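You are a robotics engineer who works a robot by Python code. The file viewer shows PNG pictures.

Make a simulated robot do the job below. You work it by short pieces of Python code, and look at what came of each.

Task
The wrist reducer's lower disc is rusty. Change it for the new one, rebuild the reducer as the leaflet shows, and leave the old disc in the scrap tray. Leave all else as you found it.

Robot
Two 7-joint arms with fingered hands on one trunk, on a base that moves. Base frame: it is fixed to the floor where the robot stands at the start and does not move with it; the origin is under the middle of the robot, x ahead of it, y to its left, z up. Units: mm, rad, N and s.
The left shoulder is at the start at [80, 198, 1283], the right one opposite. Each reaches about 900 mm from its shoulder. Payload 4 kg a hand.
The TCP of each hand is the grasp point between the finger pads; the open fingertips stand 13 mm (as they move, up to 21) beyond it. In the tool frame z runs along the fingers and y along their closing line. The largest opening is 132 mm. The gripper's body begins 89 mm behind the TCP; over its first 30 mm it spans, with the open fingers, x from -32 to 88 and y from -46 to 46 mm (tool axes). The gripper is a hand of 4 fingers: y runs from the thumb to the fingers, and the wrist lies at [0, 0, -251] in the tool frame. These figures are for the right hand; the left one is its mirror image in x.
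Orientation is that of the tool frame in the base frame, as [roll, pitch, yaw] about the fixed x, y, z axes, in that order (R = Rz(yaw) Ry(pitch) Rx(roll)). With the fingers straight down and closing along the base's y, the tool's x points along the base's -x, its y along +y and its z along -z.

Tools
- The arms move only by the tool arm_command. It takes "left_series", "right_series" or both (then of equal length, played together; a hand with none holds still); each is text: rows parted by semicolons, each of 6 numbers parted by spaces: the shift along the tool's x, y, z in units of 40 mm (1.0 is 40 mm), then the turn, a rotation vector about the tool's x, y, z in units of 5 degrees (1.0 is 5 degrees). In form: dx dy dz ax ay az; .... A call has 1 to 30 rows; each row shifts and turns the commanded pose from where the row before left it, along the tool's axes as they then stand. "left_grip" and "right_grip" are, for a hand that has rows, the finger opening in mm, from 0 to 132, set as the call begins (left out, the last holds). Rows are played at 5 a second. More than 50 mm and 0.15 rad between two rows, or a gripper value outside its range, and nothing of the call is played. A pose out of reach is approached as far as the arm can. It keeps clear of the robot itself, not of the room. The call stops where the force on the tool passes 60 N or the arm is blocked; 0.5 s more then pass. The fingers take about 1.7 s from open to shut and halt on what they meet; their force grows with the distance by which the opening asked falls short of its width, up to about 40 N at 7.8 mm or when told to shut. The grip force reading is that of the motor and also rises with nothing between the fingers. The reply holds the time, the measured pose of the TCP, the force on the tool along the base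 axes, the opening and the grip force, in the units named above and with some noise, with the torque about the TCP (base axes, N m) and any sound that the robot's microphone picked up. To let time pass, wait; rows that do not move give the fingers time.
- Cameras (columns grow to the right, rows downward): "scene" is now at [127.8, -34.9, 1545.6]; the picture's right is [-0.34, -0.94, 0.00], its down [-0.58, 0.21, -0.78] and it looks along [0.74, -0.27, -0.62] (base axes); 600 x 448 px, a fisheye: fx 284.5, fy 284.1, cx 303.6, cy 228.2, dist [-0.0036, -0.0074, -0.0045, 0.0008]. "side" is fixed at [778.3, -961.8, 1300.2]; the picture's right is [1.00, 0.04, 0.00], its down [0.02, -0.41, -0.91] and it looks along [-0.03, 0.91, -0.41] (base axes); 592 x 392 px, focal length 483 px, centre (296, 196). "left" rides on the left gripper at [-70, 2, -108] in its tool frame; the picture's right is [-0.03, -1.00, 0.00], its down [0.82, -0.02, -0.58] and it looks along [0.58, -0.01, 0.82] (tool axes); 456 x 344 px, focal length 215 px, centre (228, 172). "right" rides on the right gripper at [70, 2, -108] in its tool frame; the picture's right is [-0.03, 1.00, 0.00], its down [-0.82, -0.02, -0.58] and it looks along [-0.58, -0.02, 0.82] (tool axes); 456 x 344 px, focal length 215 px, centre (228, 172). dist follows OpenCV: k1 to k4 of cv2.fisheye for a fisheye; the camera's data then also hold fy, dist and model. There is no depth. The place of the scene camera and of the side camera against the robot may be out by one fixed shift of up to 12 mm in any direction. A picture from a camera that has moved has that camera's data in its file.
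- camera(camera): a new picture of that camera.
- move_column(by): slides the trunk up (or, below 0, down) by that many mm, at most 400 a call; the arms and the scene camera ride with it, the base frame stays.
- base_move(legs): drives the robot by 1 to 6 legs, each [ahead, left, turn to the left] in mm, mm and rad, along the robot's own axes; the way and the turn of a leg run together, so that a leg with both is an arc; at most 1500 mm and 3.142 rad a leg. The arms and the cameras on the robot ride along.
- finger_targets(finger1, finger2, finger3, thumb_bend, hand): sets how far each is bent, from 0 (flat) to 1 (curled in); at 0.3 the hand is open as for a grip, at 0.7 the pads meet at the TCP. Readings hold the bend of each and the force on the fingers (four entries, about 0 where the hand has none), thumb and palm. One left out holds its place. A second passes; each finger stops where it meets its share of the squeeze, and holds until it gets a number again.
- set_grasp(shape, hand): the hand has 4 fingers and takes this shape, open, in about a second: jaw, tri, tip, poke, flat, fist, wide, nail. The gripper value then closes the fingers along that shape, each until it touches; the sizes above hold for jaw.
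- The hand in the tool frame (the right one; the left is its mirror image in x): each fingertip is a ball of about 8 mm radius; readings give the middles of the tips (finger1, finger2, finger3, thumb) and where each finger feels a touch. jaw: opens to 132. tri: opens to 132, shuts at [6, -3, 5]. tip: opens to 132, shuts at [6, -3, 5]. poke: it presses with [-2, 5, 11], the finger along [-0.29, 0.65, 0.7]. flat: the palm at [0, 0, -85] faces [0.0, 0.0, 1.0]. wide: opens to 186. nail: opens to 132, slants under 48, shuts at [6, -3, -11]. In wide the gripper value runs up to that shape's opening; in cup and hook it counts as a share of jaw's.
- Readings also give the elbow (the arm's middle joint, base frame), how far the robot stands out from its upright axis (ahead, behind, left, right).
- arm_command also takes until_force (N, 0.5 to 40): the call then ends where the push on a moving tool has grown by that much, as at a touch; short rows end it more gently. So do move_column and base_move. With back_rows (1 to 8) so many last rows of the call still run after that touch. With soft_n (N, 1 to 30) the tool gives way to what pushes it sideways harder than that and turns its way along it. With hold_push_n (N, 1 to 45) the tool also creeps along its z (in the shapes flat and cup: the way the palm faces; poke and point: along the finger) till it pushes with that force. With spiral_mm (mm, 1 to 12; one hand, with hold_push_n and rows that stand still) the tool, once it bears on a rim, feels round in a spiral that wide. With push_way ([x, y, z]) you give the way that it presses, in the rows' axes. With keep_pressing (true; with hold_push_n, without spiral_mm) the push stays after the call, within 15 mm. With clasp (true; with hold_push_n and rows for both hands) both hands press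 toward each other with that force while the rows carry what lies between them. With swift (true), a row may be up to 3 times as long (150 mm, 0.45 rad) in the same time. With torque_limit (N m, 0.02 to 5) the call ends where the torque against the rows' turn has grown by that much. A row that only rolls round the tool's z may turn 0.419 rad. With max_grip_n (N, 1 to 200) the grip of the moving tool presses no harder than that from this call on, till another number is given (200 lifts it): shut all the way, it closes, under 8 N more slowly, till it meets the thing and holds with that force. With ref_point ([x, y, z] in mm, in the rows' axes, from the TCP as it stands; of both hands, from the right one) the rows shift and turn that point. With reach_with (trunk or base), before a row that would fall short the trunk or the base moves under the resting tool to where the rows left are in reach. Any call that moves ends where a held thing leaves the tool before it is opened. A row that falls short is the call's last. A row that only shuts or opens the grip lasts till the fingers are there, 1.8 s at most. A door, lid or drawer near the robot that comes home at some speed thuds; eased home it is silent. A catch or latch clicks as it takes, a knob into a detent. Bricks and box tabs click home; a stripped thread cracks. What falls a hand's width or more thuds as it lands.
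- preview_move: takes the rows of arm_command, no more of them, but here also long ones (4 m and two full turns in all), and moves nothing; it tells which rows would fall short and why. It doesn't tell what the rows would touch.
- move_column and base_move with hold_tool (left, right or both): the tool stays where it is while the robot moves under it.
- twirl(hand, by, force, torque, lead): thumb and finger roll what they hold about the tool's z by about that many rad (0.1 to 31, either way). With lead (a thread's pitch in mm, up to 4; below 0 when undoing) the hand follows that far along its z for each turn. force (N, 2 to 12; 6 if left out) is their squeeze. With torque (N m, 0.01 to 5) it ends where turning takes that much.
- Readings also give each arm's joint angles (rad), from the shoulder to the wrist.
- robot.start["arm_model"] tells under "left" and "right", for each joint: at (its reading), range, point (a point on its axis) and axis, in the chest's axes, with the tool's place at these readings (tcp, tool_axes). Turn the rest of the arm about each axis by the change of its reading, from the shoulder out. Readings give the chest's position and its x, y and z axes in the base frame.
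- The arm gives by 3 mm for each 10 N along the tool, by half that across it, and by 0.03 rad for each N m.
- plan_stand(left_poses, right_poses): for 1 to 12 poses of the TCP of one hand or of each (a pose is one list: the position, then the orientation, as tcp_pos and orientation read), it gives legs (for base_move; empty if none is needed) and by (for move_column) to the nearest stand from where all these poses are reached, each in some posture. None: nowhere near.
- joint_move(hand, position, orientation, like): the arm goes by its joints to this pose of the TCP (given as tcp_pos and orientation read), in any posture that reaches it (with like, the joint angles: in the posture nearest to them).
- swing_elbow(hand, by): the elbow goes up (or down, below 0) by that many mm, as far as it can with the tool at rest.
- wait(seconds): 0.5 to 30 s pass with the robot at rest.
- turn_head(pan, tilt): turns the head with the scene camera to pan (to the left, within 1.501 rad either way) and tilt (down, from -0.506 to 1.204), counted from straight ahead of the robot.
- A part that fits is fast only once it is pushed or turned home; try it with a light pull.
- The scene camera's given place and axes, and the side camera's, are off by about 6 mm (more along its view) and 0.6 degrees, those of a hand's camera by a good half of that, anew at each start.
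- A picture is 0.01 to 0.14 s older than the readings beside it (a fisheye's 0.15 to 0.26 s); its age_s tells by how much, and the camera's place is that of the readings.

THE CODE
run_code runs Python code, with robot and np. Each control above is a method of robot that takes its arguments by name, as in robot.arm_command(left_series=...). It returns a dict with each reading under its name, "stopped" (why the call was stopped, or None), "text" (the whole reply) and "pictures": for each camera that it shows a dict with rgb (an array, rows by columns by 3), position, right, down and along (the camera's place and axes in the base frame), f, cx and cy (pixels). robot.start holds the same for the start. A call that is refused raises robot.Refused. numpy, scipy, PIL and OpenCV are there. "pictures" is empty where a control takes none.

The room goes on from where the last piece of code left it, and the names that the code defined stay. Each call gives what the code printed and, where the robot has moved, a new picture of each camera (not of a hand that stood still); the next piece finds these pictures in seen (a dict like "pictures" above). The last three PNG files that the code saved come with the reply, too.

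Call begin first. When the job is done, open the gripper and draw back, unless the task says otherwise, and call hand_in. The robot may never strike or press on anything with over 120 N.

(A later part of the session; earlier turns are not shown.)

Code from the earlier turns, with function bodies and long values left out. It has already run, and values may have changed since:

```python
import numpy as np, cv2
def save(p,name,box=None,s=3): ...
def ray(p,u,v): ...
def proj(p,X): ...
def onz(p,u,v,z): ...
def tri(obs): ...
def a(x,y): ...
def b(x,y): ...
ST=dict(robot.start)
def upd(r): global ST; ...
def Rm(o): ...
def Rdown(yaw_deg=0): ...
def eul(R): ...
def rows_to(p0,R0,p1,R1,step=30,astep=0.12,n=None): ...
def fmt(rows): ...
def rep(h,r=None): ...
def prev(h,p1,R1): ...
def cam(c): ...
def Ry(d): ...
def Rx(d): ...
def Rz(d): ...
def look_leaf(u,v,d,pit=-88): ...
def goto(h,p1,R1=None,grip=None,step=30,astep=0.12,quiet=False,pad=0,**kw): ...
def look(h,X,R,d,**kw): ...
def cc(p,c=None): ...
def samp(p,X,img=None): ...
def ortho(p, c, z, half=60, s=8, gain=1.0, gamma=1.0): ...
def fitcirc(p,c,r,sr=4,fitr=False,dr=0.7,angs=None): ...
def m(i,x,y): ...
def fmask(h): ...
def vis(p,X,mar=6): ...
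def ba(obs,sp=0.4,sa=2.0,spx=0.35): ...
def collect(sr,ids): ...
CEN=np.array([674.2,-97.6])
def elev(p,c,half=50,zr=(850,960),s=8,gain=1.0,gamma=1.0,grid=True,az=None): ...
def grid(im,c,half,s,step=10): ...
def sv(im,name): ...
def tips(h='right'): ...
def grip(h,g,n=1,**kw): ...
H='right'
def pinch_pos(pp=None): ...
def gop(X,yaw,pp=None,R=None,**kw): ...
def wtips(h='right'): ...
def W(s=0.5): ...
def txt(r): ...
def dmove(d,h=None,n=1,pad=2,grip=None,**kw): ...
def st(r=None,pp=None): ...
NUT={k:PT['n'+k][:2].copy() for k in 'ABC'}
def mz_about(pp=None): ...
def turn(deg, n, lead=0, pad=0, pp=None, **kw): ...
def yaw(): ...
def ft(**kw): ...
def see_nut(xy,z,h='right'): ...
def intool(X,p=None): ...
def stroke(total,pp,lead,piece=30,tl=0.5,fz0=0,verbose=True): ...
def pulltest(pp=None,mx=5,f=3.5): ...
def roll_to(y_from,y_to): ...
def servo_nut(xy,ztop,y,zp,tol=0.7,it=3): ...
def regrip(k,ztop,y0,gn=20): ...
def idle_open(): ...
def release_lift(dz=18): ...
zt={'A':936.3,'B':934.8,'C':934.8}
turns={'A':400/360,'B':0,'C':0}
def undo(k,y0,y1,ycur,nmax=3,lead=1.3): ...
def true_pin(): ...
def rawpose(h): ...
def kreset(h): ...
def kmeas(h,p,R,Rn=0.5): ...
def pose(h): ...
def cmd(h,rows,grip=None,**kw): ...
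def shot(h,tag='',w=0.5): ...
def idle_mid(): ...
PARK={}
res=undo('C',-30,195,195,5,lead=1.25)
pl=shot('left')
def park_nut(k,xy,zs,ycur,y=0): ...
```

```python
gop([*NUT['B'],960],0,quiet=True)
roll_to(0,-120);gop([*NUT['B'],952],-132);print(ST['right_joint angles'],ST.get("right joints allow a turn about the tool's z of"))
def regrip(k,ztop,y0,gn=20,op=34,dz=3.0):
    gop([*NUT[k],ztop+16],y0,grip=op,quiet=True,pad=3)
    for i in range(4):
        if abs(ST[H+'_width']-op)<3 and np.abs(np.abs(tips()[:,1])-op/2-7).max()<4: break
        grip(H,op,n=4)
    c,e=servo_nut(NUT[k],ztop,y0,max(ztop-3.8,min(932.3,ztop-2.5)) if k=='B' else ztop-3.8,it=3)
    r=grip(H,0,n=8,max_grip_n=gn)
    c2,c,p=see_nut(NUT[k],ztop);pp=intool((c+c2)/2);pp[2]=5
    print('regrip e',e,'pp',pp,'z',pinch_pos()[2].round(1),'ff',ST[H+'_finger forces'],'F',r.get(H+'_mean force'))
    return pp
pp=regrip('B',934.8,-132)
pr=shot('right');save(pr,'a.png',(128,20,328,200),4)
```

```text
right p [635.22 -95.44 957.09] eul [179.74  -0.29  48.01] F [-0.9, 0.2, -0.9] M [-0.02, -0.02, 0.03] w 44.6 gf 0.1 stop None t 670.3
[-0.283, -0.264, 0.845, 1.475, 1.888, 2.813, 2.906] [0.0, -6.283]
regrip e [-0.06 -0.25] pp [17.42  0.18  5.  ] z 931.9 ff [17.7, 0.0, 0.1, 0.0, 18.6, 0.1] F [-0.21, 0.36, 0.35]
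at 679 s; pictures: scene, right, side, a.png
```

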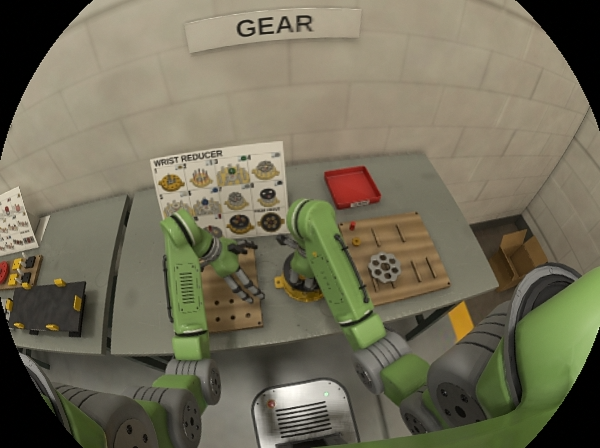

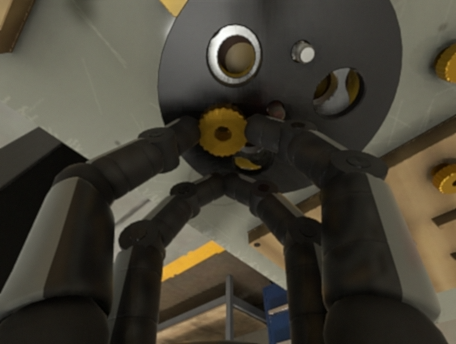

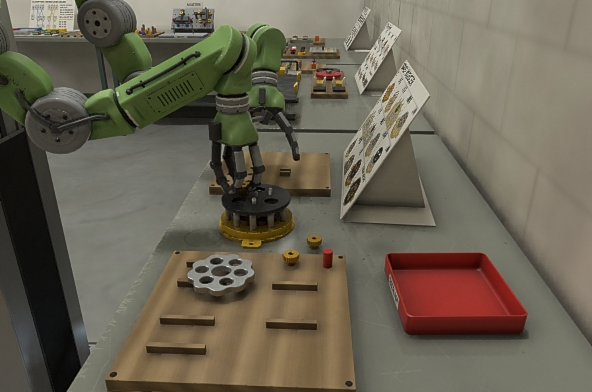

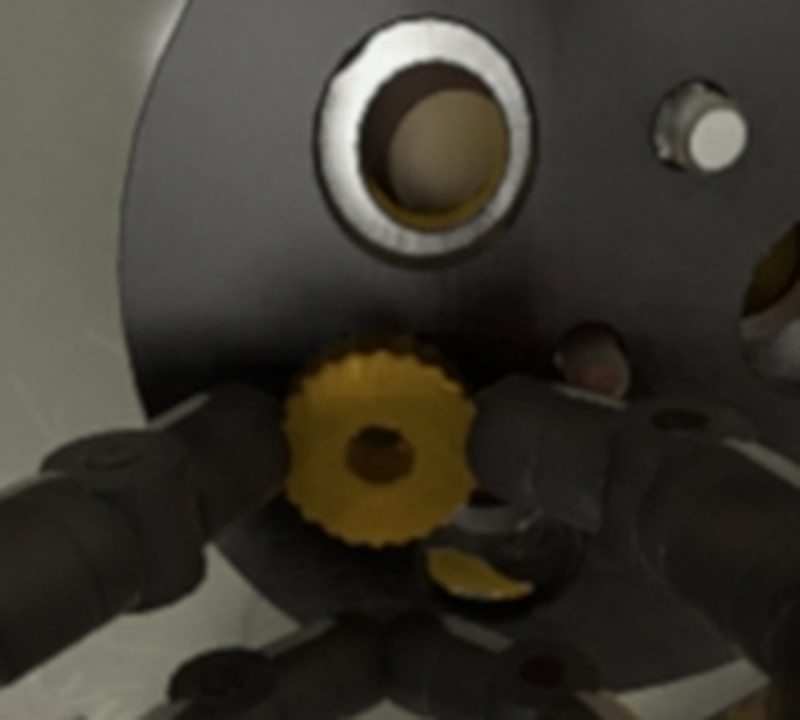

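```python
idle_open();st()
r,lg=stroke(320,pp,1.25,piece=40,verbose=False);print(lg.round(2).T,r['stopped'])
assert not r['stopped'] and len(lg)==8
zt['B']+=1.25*320/360;turns['B']+=320/360
assert pulltest();release_lift()
res=undo('B',-132,188,188,5,lead=1.25);print(res,turns,zt)
pr=shot('right');pl=shot('left');sv(elev(pl,NUT['B'],60,(890,990)),'b.png');st()
```

```text
pin [648.34 -81.29 931.94] F [0.0, 0.8, -0.3] M [-0.04, 0.03, 0.04] w 22.6 ff [17.5, 0.1, 0.1, 0.1, 18.5, 0.1]  
[[ -91.95  -51.91  -11.91   28.     67.97  108.01  148.02 -171.92]
 [ 932.15  932.59  932.15  932.31  930.82  931.43  932.65  933.17]
 [   0.26   -1.93    0.03    0.52    1.73    0.26    0.2     0.45]
 [  -0.03   -0.02   -0.01   -0.03   -0.02   -0.07   -0.     -0.04]] None
held at 3.75 [-3.21, 0.08, -4.59]
regrip e [ 0.74 -0.77] pp [17.26  0.65  5.  ] z 932.4 ff [18.0, 0.0, 0.1, 0.0, 17.8, 0.1] F [-0.16, 0.17, -0.11]
Mz [-0.05 -0.04  0.02  0.01 -0.04 -0.02 -0.07 -0.08] Fz [-0.3  0.1 -0.3  1.6 -0.3  0.1  1.2  0.4] dz 0.5 None
held at 2.5 [0.45, -0.6, -4.91]
regrip e [-0.29 -0.5 ] pp [16.93  0.21  5.  ] z 933.1 ff [17.5, 0.0, 0.1, 0.0, 16.9, 0.0] F [0.41, 0.04, 0.18]
Mz [ 0.01 -0.04 -0.01 -0.03 -0.02 -0.06 -0.01 -0.04] Fz [ 0.4 -0.3  0.2 -0.   1.5 -0.2  0.3  1.6] dz 1.2 None
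held at 3.75 [4.91, -0.39, -4.53]
regrip e [-0.45 -0.17] pp [16.97 -0.16  5.  ] z 933.8 ff [16.7, 0.0, 0.1, 0.0, 16.4, 0.1] F [0.26, 0.31, 0.26]
Mz [-0.01 -0.03 -0.01 -0.01 -0.03 -0.05 -0.04 -0.03] Fz [ 0.5  0.5 -0.2  0.6  0.   0.3 -0.1 -0.1] dz 1.0 None
held at 2.5 [4.48, 1.59, -5.36]
regrip e [ 0.78 -0.16] pp [18.25  0.94  5.  ] z 935.4 ff [17.6, 0.0, 0.0, 0.0, 19.0, 0.0] F [-0.35, 0.43, 0.05]
Mz [-0.02  0.02  0.02 -0.01  0.02  0.02  0.02 -0.06] Fz [ 0.2  0.2  0.3 -0.   0.9  0.5  0.8 -0.2] dz 0.7 None
free [-0.05, 0.18, -0.63]
free {'A': 4.666666666666666, 'B': 4.444444444444445, 'C': 4.375} {'A': 940.8222222222222, 'B': 940.3555555555554, 'C': 940.26875}
pin [647.4  -81.09 940.69] F [0.8, -0.1, -0.9] M [-0.01, 0.02, -0.07] w 22.3 ff [18.8, 0.0, 0.0, 0.0, 18.8, 0.1]
at 829 s; pictures: scene, right, side, b.png
```

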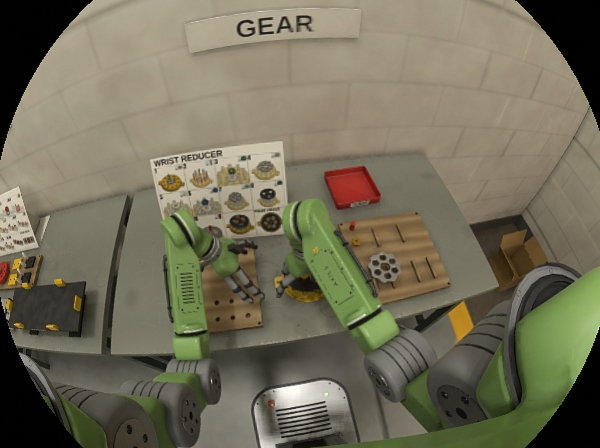

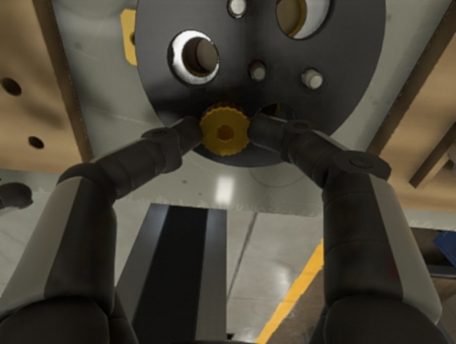

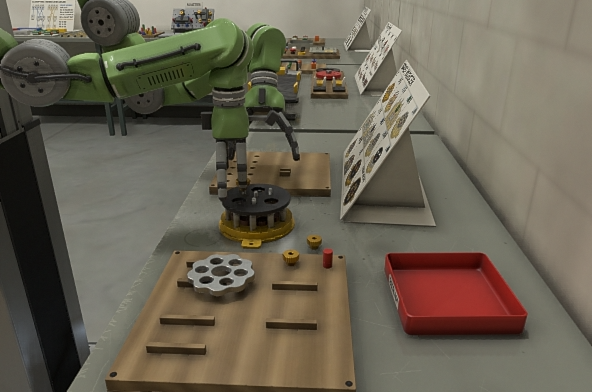

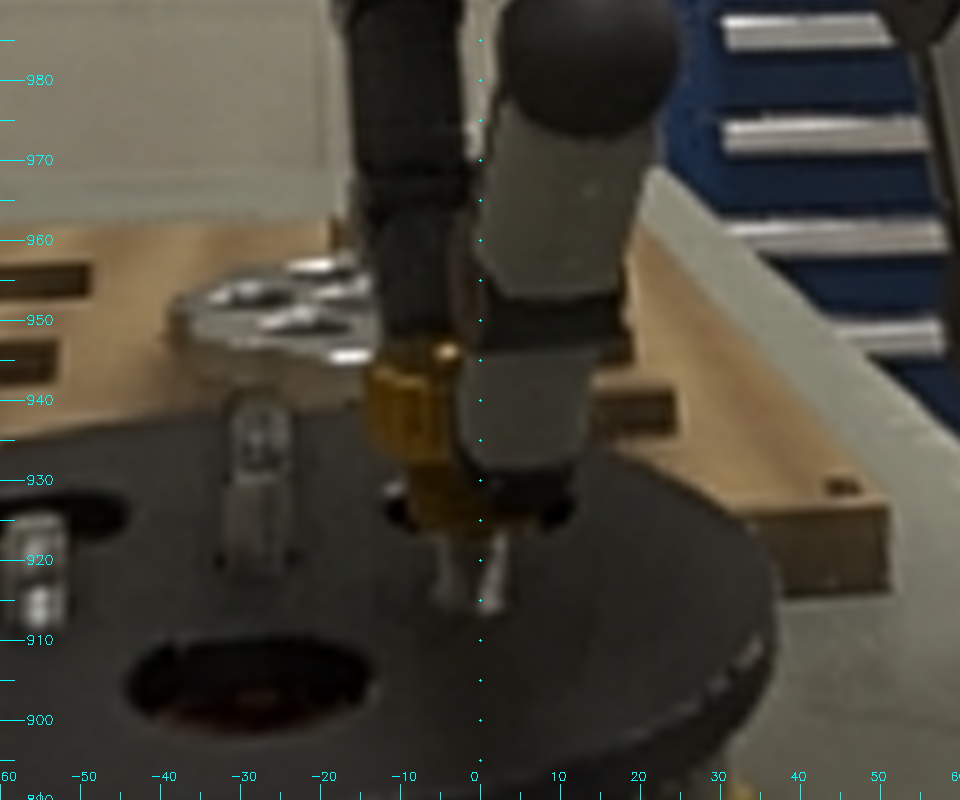

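```python
park_nut('B',[783,-112],851,188)
upd(robot.set_grasp(shape='wide',hand='right'))
goto(H,[660,-97.6,985],Rdown(0),quiet=True);p1=shot(H)
goto(H,[674,-110,965],Rdown(-90),quiet=True);p2=shot(H)
sv(np.hstack([grid(ortho(p,CEN,914.7,70,5,gamma=.7),0,70,5) for p in(p1,p2)]),'b.png')
for p in (p1,p2):
    print('cover',fitcirc(p,[*CEN,914.7],62.5,sr=2,fitr=True))
    for k,xy in list(NUT.items())+[('S',CEN)]: print(k,fitcirc(p,[*xy,927],3,sr=2,fitr=True,dr=0.5))
print(tips())
```

```text
pin [647.24 -81.2  950.6 ] F [0.0, -0.7, 0.1] M [0.02, 0.01, 0.01] w 22.3 ff [18.9, 0.0, 0.0, 0.0, 18.7, 0.0]  
pin [646.96 -81.48 975.55] F [0.2, -0.3, 0.1] M [-0.02, 0.01, 0.01] w 22.2 ff [18.9, 0.0, 0.0, 0.0, 19.0, 0.1]  
pin [ 783.54 -112.39  875.05] F [0.0, 0.3, -0.8] M [0.01, -0.01, 0.02] w 22.2 ff [18.8, 0.0, 0.1, 0.1, 18.8, 0.0]  
right p [ 800.9 -111.   871. ] eul [179.85   0.29 179.85] F [0.2, 0.8, 1.3] M [0.02, 0.0, -0.01] w 22.1 gf 19.2 stop stopped in row 13 (right hand): the force on the tool changed by as much as was asked; the commanded pose now lies on the row's line, as far along as the tool got t 843.3
pin [ 782.93 -110.94  865.91] F [0.31, 0.07, -0.14] M [-0.02, 0.0, 0.02] w 22.1 ff [19.6, 0.0, 0.0, 0.0, 19.3, 0.0]  
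pin [ 782.93 -110.94  865.91] F [-0.52, -0.08, -0.3] M [0.01, -0.02, -0.05] w 45.0 ff [0.0, 0.1, 0.0, 0.0, 0.0, 0.0]  
[ 783.19 -111.85  869.91] [ 782.77 -112.19  869.91]
cover (array([674.87, -97.43, 914.7 ]), np.float64(67.45705875201372), np.float64(1.87195128827807))
A (array([ 673.89, -128.63,  927.  ]), np.float64(3.6908086251014938), np.float64(1.6102323940489396))
B (array([648.67, -81.66, 927.  ]), np.float64(3.2263498159191033), np.float64(2.094122842608488))
C (array([702.2 , -82.58, 927.  ]), np.float64(3.2705594362422294), np.float64(1.5277503055181292))
S (array([674.77, -97.43, 927.  ]), np.float64(3.656300078742629), np.float64(1.8510739711314237))
cover (array([675.25, -97.44, 914.7 ]), np.float64(67.46329565617168), np.float64(1.7340553754200525))
A (array([ 674.66, -128.86,  927.  ]), np.float64(3.2923620960910274), np.float64(1.5740310652045957))
B (array([648.79, -81.76, 927.  ]), np.float64(3.2248948793326617), np.float64(2.561052873533096))
C (array([702.25, -82.97, 927.  ]), np.float64(3.2257700010565546), np.float64(2.1927940435280395))
S (array([675.08, -97.65, 927.  ]), np.float64(3.188709375010161), np.float64(1.9684146508875904))
[[  17.9  102.6  -13.3]
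 [ -18.   102.2  -13.1]
 [ -17.6 -101.8  -13.1]
 [  18.  -101.2  -13.6]]
at 856 s; pictures: scene, right, side, a.png, b.png
```

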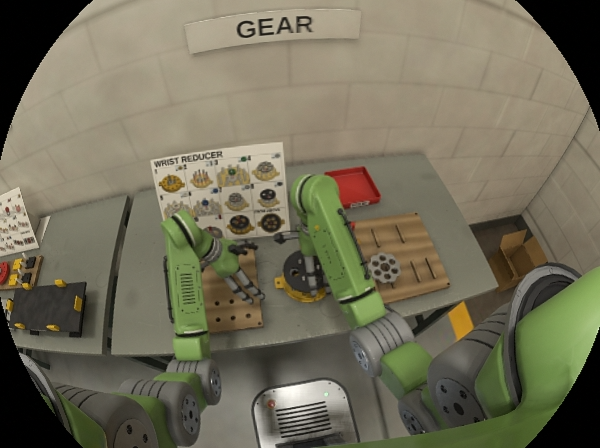

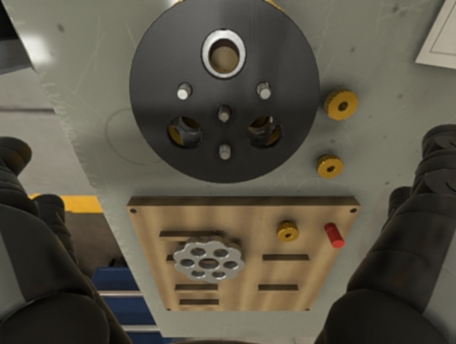

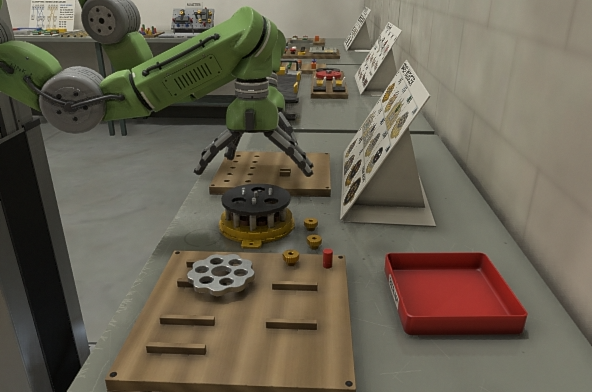

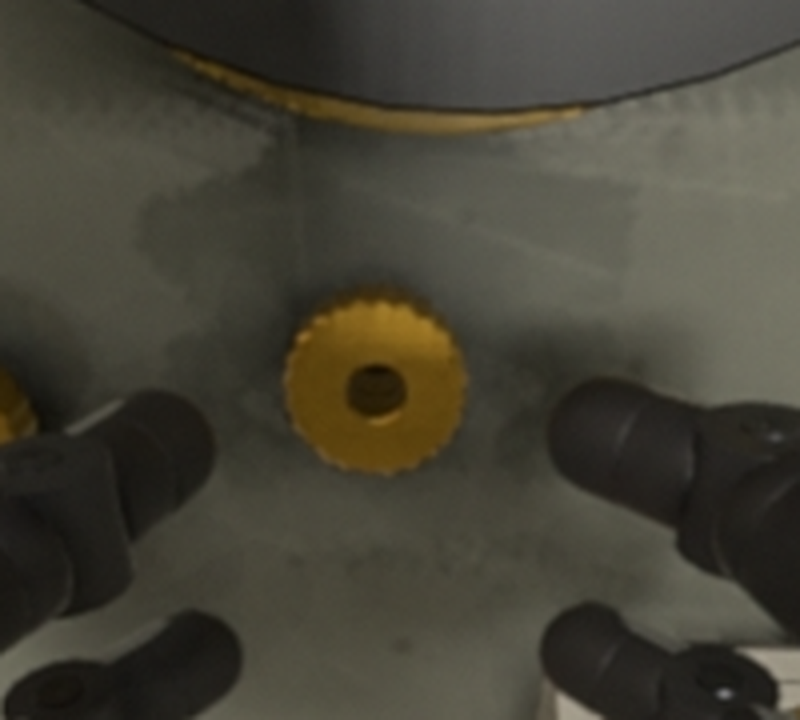

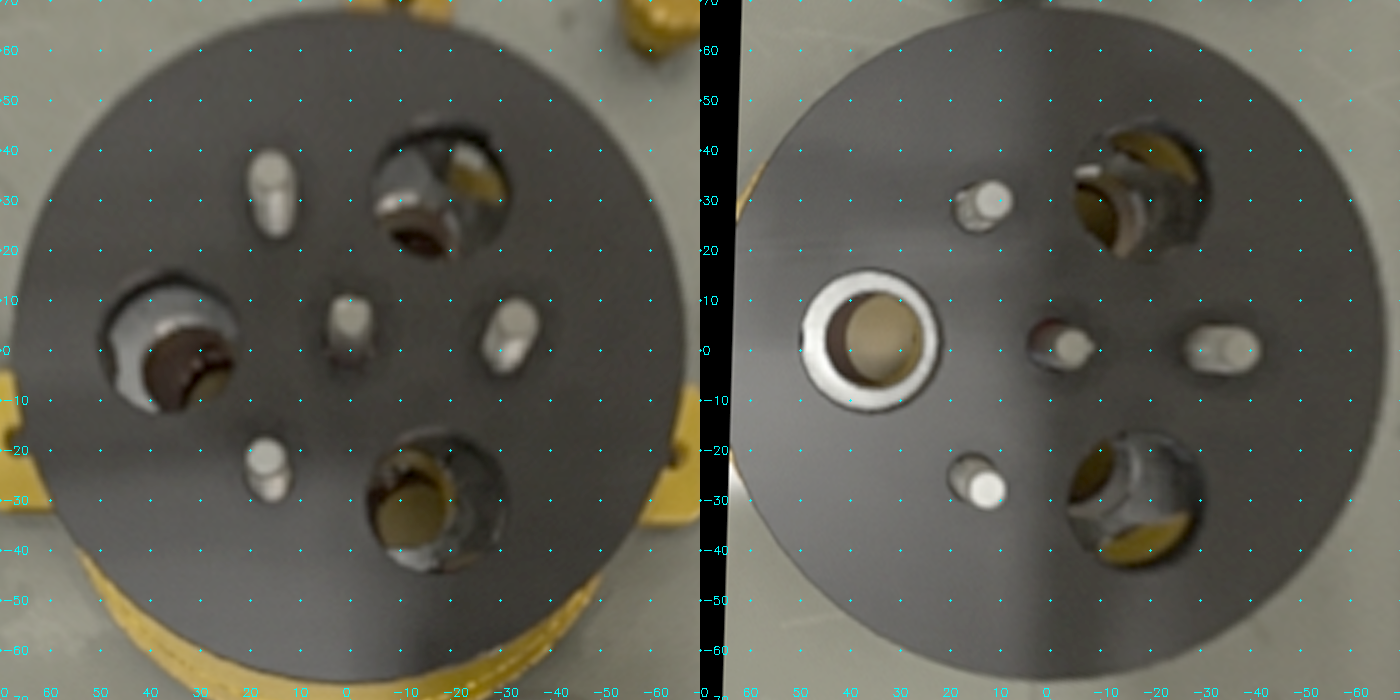

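```python
for g in (160,146,135):
    grip(H,g,n=3,max_grip_n=20);print(g,ST['right_width'],tips().tolist())
goto(H,[670,-370,1010],Ry(12)@Rdown(0),grip=186,quiet=True);p1=shot(H)
sv(grid(ortho(p1,[690,-370],879,160,4,gamma=.8),0,160,4,20),'a.png')
goto(H,[640,-250,935],Rdown(-90),quiet=True);p2=shot(H);save(p2,'b.png',(100,60,356,240),5)
```

```text
160 159.9 [[18.2, 86.5, -2.7], [-17.9, 87.5, -4.3], [-17.6, -87.9, -3.9], [18.1, -88.0, -3.9]]
146 142.1 [[17.3, 80.8, 1.9], [-18.5, 80.6, 2.0], [-18.6, -80.5, 1.9], [17.8, -81.1, 1.5]]
135 132.0 [[17.6, 74.9, 4.5], [-18.8, 75.0, 5.0], [-18.4, -74.9, 5.0], [17.3, -75.6, 4.3]]
at 873 s; pictures: scene, right, side, a.png, b.png
```

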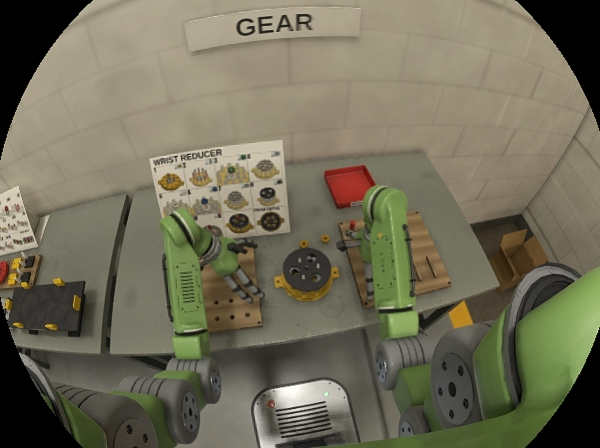

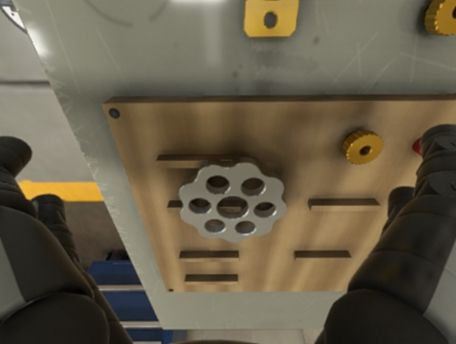

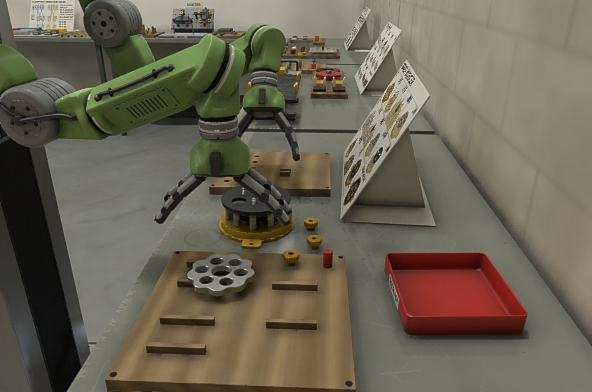

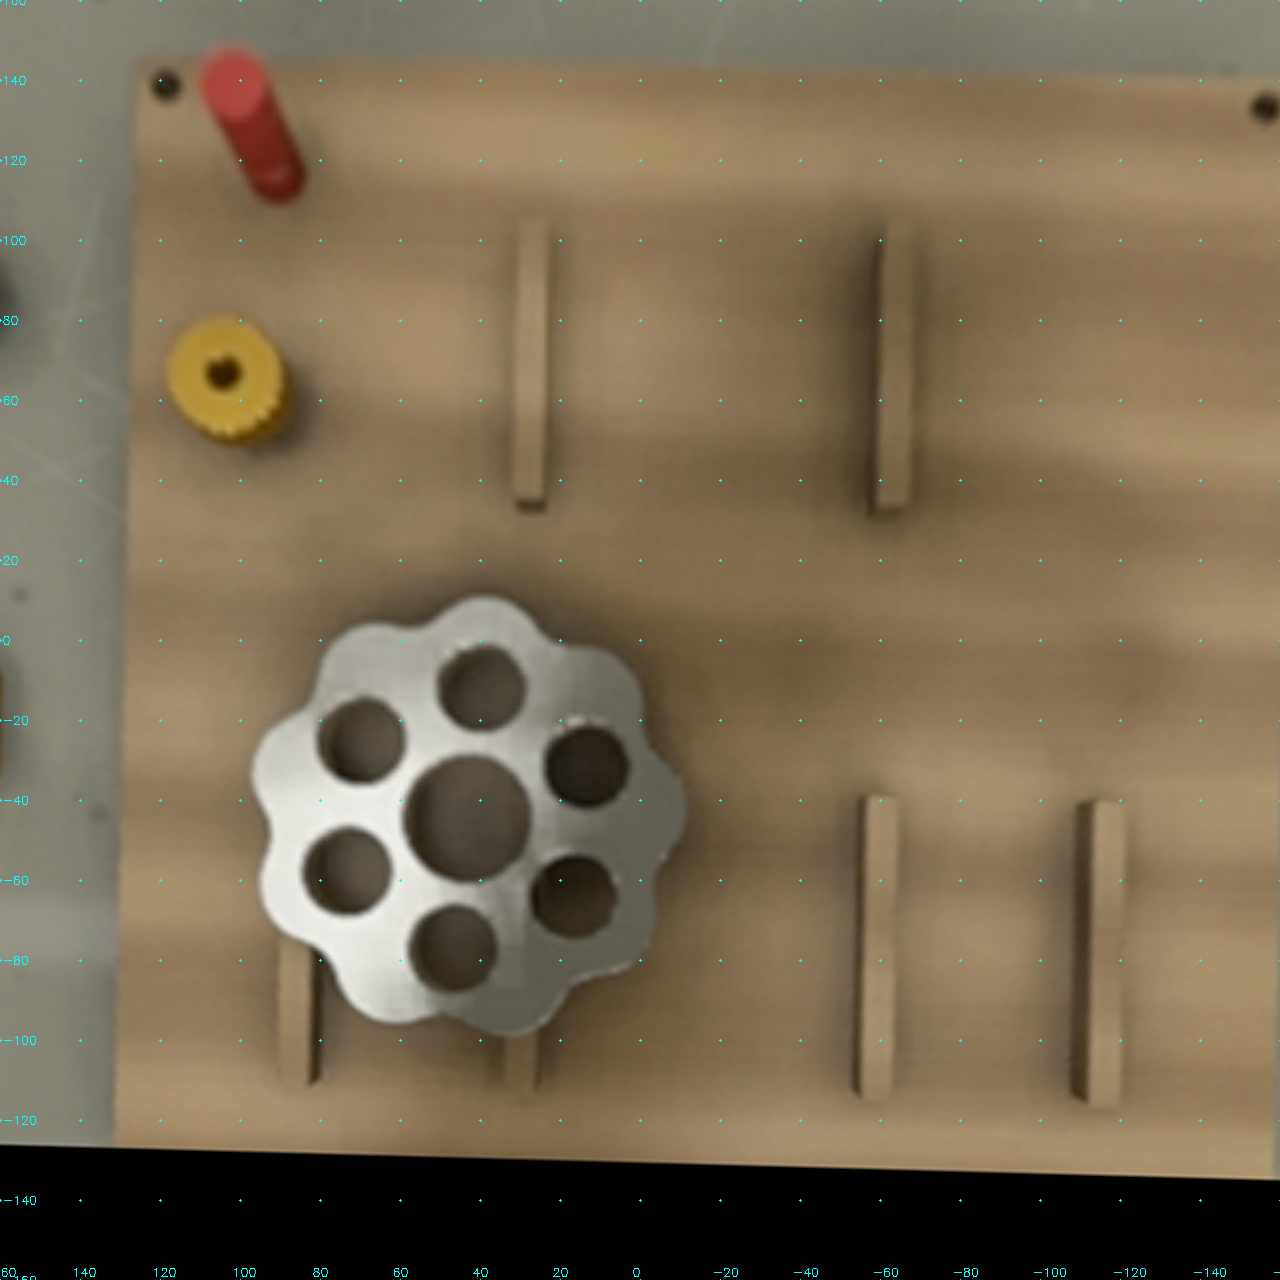

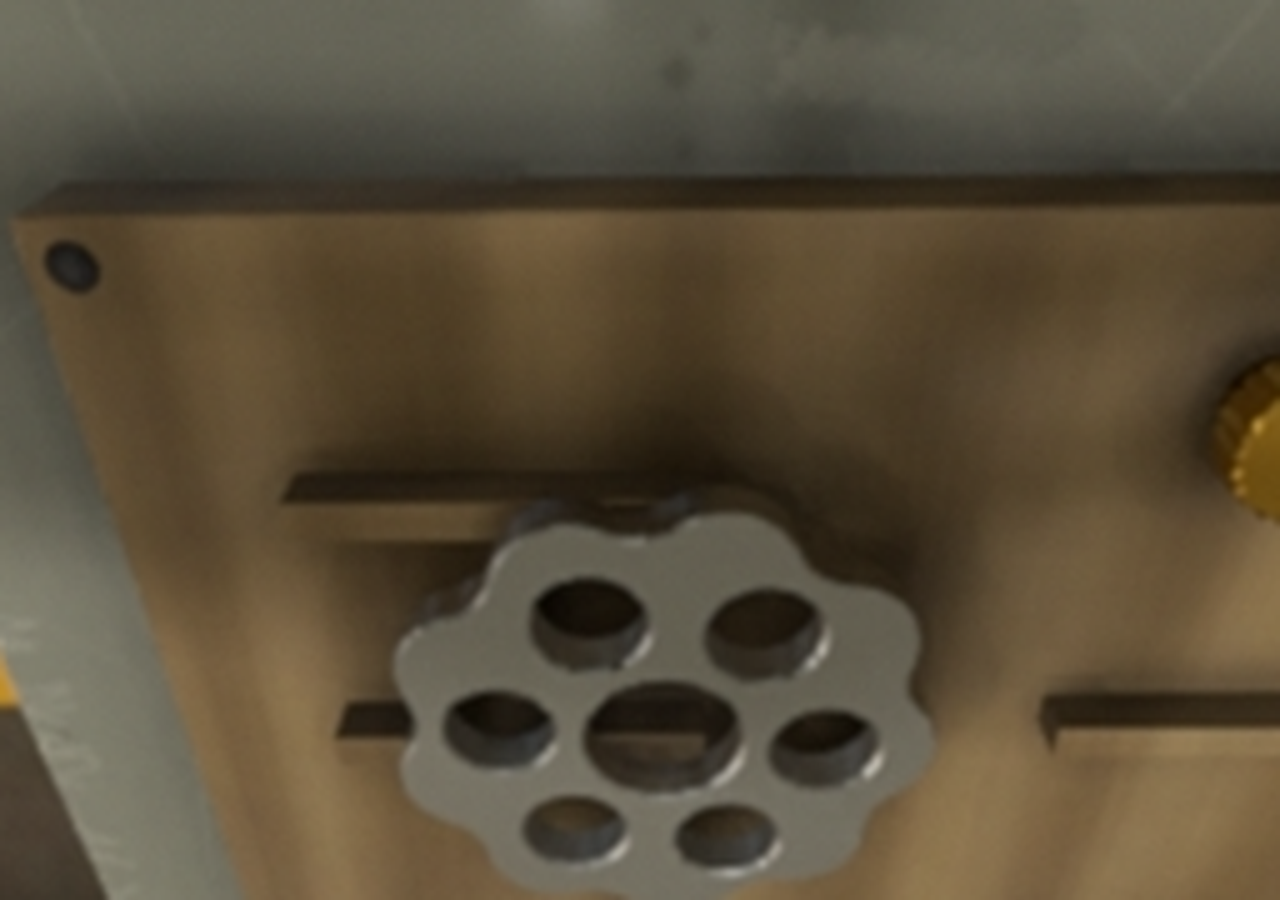

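```python
CEN=np.array([674.7,-97.5])
PP=np.array([0,0,5.])
goto(H,[640,-250,985],quiet=True)
gop([*CEN,965],0,grip=148,quiet=True,pad=3);gop([*CEN,930],0,quiet=True,pad=1);print(tips())
p=shot(H);c,_,_=fitcirc(p,[*CEN,914.7],67.5,sr=2);print(c,[fitcirc(p,[*xy,927],3.2,sr=2,dr=.5)[0][:2]-xy for xy in NUT.values()],pinch_pos())
r=gop([c[0],c[1],911.3],0,step=4,until_force=4);st(r)
p=shot(H);pl=shot('left');sv(elev(pl,CEN,90,(870,980),s=7,gamma=.7),'b.png')
```

```text
[[ 17.9  82.2   1.5]
 [-18.1  81.9   0.6]
 [-17.6 -83.1   0.3]
 [ 18.4 -82.1  -0.4]]
[674.02 -96.68 914.7 ] [array([-0.32,  0.5 ]), array([-0.05,  0.61]), array([-0.03,  0.76])] [674.75 -97.45 929.5 ]
right p [674.17 -96.97 916.27] eul [ 179.74   -0.17 -179.79] F [0.3, -0.1, 0.1] M [0.0, -0.01, -0.01] w 147.5 gf 0.1 stop None t 879.5
pin [674.17 -96.97 911.27] F [0.3, -0.1, 0.1] M [0.0, -0.01, -0.01] w 147.5 ff [0.0, 0.1, 0.1, 0.0, 0.0, 0.0]
at 881 s; pictures: scene, right, side, b.png
```

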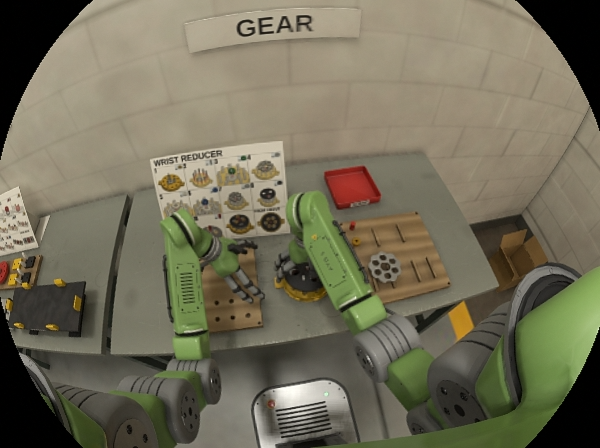

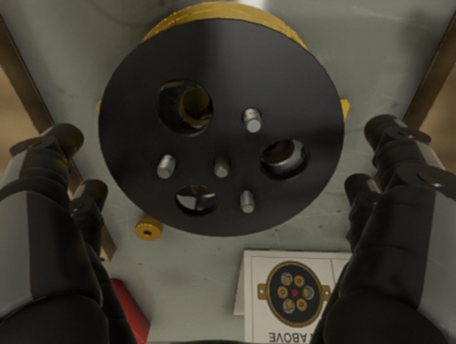

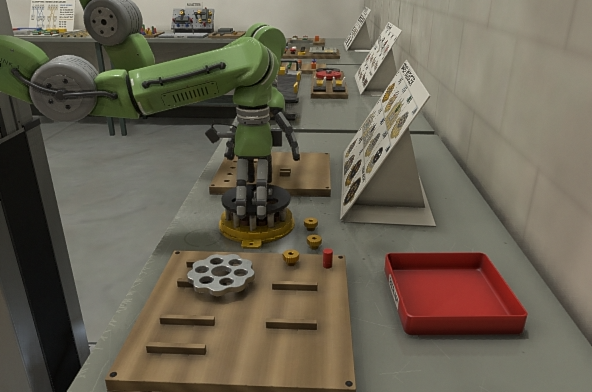

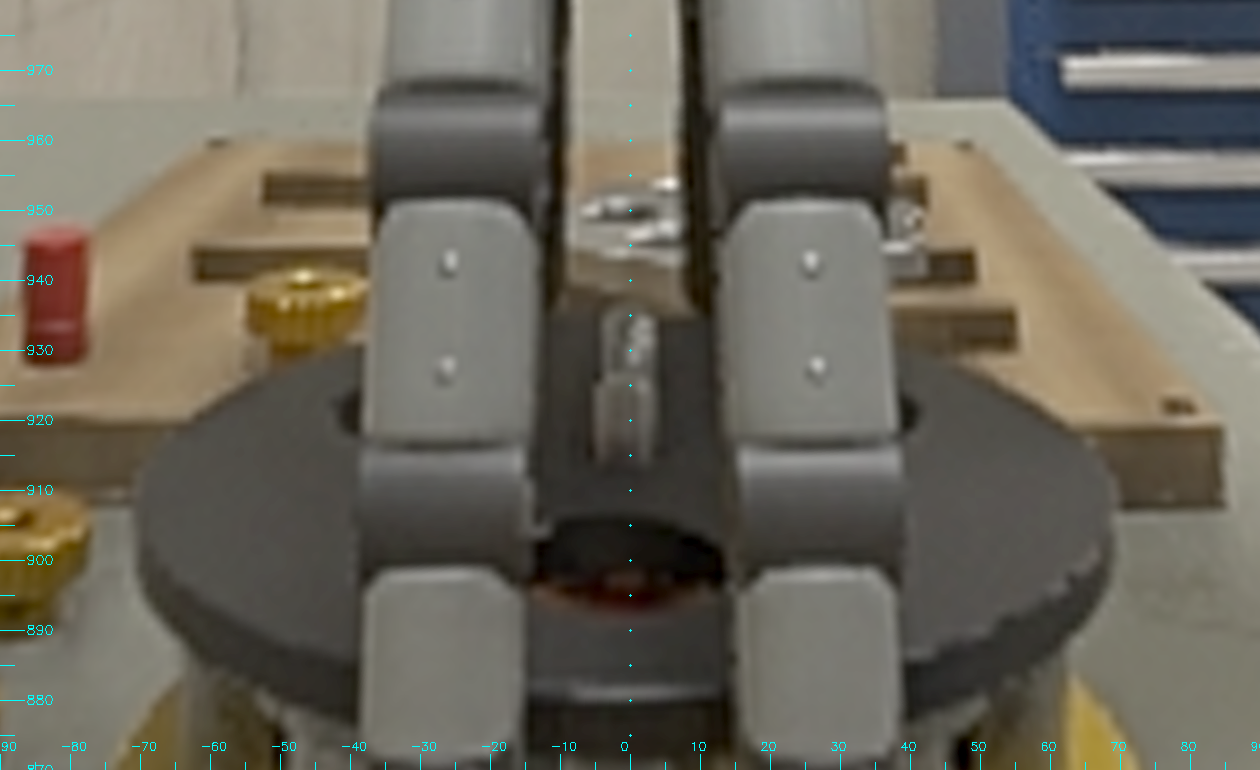

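```python
r=dmove([0,0,-1.0],pad=0)
r=grip(H,100,n=8,max_grip_n=20);st(r);print(tips(),r.get('right_touch'))
COV_GRASP=pose(H);pg=shot(H)
for i in range(4):
    r=dmove([0,0,1.5],pad=2);st(r)
    if r['stopped'] or r['right_mean force'][2]<-8:break
print(r.get('right_touch'))
p=shot(H);pl=shot('left');sv(elev(pl,CEN,90,(870,980),s=7,gamma=.7),'b.png')
```

```text
pin [673.83 -96.88 910.79] F [0.39, 0.47, 0.68] M [0.09, 0.05, -0.01] w 125.6 ff [18.0, 17.9, 19.8, 0.0, 14.9, 0.1]  
[[ 17.6  69.2   5.7]
 [-18.5  69.2   5.9]
 [-18.5 -72.1   4.8]
 [ 19.7 -71.1   4.8]] [[17.5, 64.0, 4.0], [-16.8, 63.9, 4.0], [-16.6, -68.6, 1.7], [18.7, -67.0, 2.8]]
pin [674.43 -96.73 911.24] F [0.63, 1.29, -2.2] M [0.01, 0.04, 0.05] w 125.7 ff [18.8, 18.8, 21.3, 0.0, 14.9, 0.0]  
pin [674.19 -96.89 912.11] F [0.5, 2.03, -3.27] M [0.06, -0.01, 0.05] w 125.7 ff [19.3, 19.1, 21.2, 0.1, 14.8, 0.0]  
pin [674.1  -96.41 913.67] F [-0.85, 1.04, -2.76] M [-0.01, 0.01, 0.07] w 125.2 ff [19.5, 19.1, 21.0, 0.1, 16.3, 0.0]  
pin [674.27 -96.5  915.26] F [-0.45, 0.87, -2.82] M [-0.01, 0.03, 0.04] w 125.2 ff [18.9, 18.8, 20.5, 0.0, 16.0, 0.0]  
[[16.9, 64.1, 3.7], [-16.8, 64.0, 3.5], [-16.0, -66.9, 3.1], [17.5, -67.0, 2.3]]
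at 889 s; pictures: scene, right, side, b.png
```

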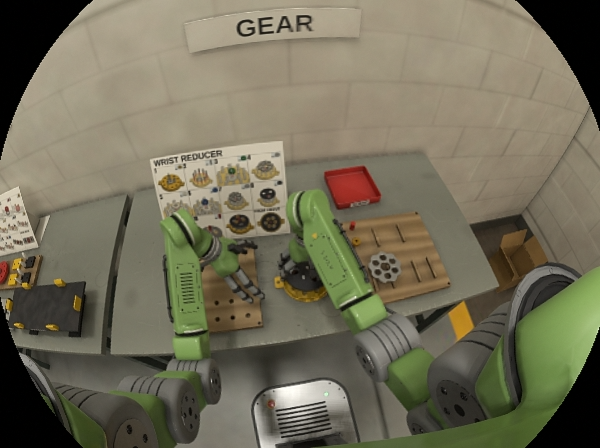

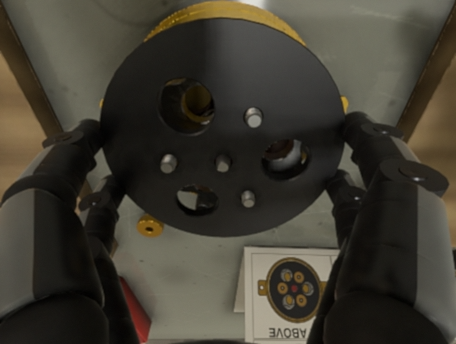

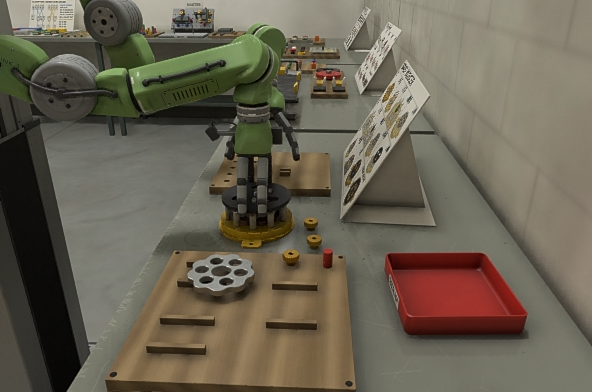

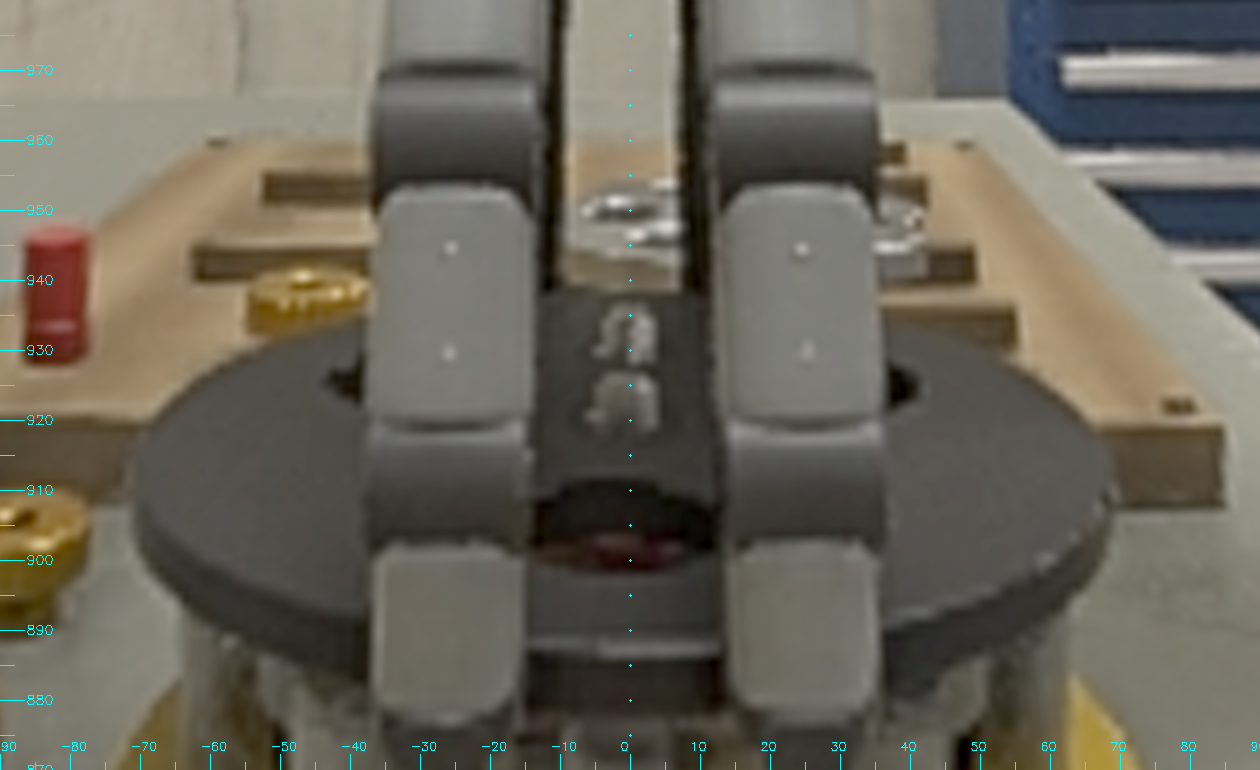

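```python
r=dmove([0,0,18],n=9,pad=1,until_force=6);st(r);assert not r['stopped']
r=dmove([0,0,25],n=3,pad=1);st(r)
pc=shot(H);save(pc,'a.png',(78,0,378,260),4)
gop([760,-389,960],0,quiet=True,step=20);gop([760,-389,893],0,quiet=True,pad=2,step=15);st()
p=shot(H)
```

```text
pin [674.62 -97.1  933.37] F [0.1, 0.6, -2.3] M [0.03, 0.0, 0.0] w 125.9 ff [18.7, 18.6, 22.1, 0.0, 15.6, 0.0]  
pin [674.28 -97.16 959.16] F [0.3, -0.3, -1.8] M [0.02, 0.04, 0.0] w 125.9 ff [18.7, 18.6, 21.8, 0.0, 15.6, 0.1]  
pin [ 761.26 -389.    893.34] F [-0.4, 0.2, -2.2] M [0.01, 0.02, -0.05] w 125.9 ff [18.9, 18.6, 21.9, 0.1, 15.6, 0.0]
at 900 s; pictures: scene, right, side, a.png
```

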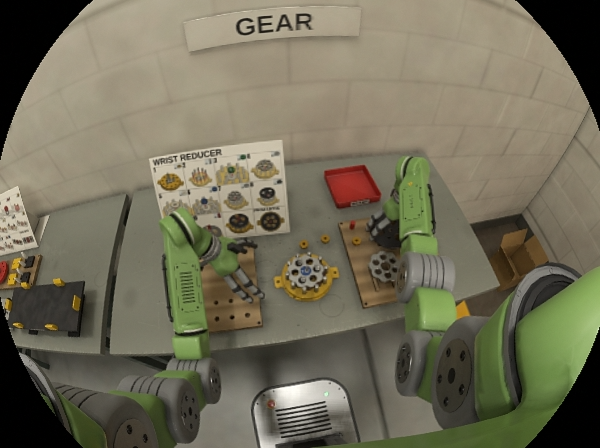

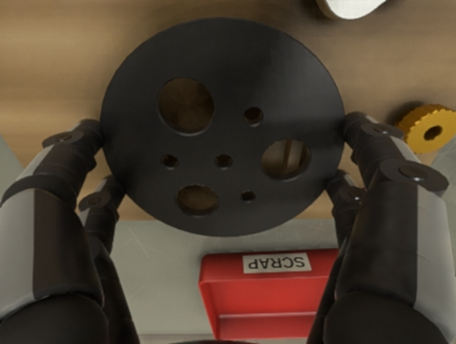

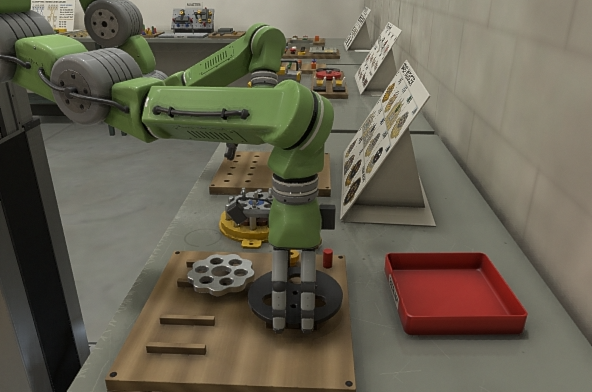

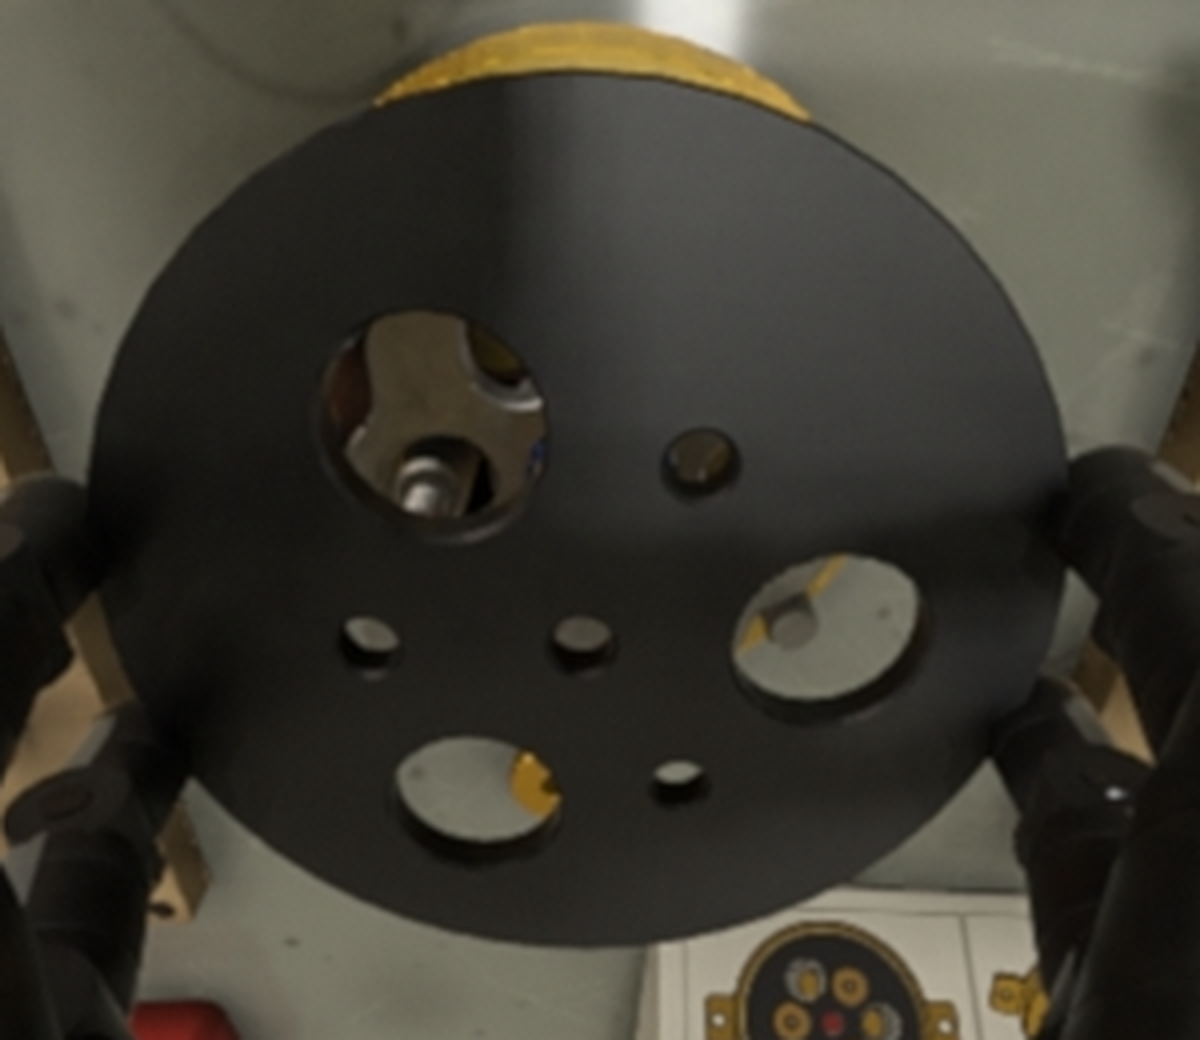

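```python
r=gop([760,-389,876],0,step=1,until_force=4,quiet=True);assert r['stopped'];r=W();st(r)
COV_PARK=pose(H);print(COV_PARK[0])
r=grip(H,148,n=7);st(r);assert max(ST['right_finger forces'])<0.6
r=dmove([0,0,25],n=4,pad=0);p=shot(H)
print(fitcirc(p,[760,-389,COV_PARK[0][2]-1],67.5,sr=3,fitr=True))
r=dmove([0,0,60],n=3,pad=0)
upd(robot.set_grasp(shape='jaw',hand='right'))
goto(H,[660,-330,990],Rdown(0),quiet=True)
# left camera from above
goto('left',[674,60,1000],Rdown(90),quiet=True)
goto('left',[674,40,1000],Rdown(0),quiet=True)
pT=look('left',[*CEN,900],Rz(-10)@Ry(-35)@Rdown(),185)
save(pT,'a.png',(128,72,328,272),6)
```

```text
right p [ 759.7 -389.   892.9] eul [179.97   0.06 179.74] F [-0.7, -0.3, -1.7] M [0.04, 0.03, 0.02] w 125.9 gf 19.9 stop stopped in row 9 (right hand): the force on the tool changed by as much as was asked; the commanded pose now lies on the row's line, as far along as the tool got t 902.0
pin [ 759.71 -389.    887.9 ] F [0.06, -0.31, -1.69] M [0.06, 0.02, -0.02] w 125.9 ff [18.8, 18.7, 21.9, 0.1, 15.5, 0.0]  
[ 759.7 -389.   892.9]
pin [ 759.51 -388.65  887.7 ] F [0.17, -0.26, -0.14] M [0.03, 0.04, 0.01] w 147.0 ff [0.1, 0.0, 0.1, 0.0, 0.0, 0.0]  
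(array([ 757.9 , -388.54,  891.9 ]), np.float64(66.82333712773757), np.float64(1.7154331889074361))
left p [680.91 -99.65 957.14] eul [179.97  34.95 169.82] F [-0.2, 0.7, 0.7] M [0.03, -0.01, 0.02] w 131.7 gf 0.1 stop None t 918.1
at 919 s; pictures: scene, right, left, side, a.png
```

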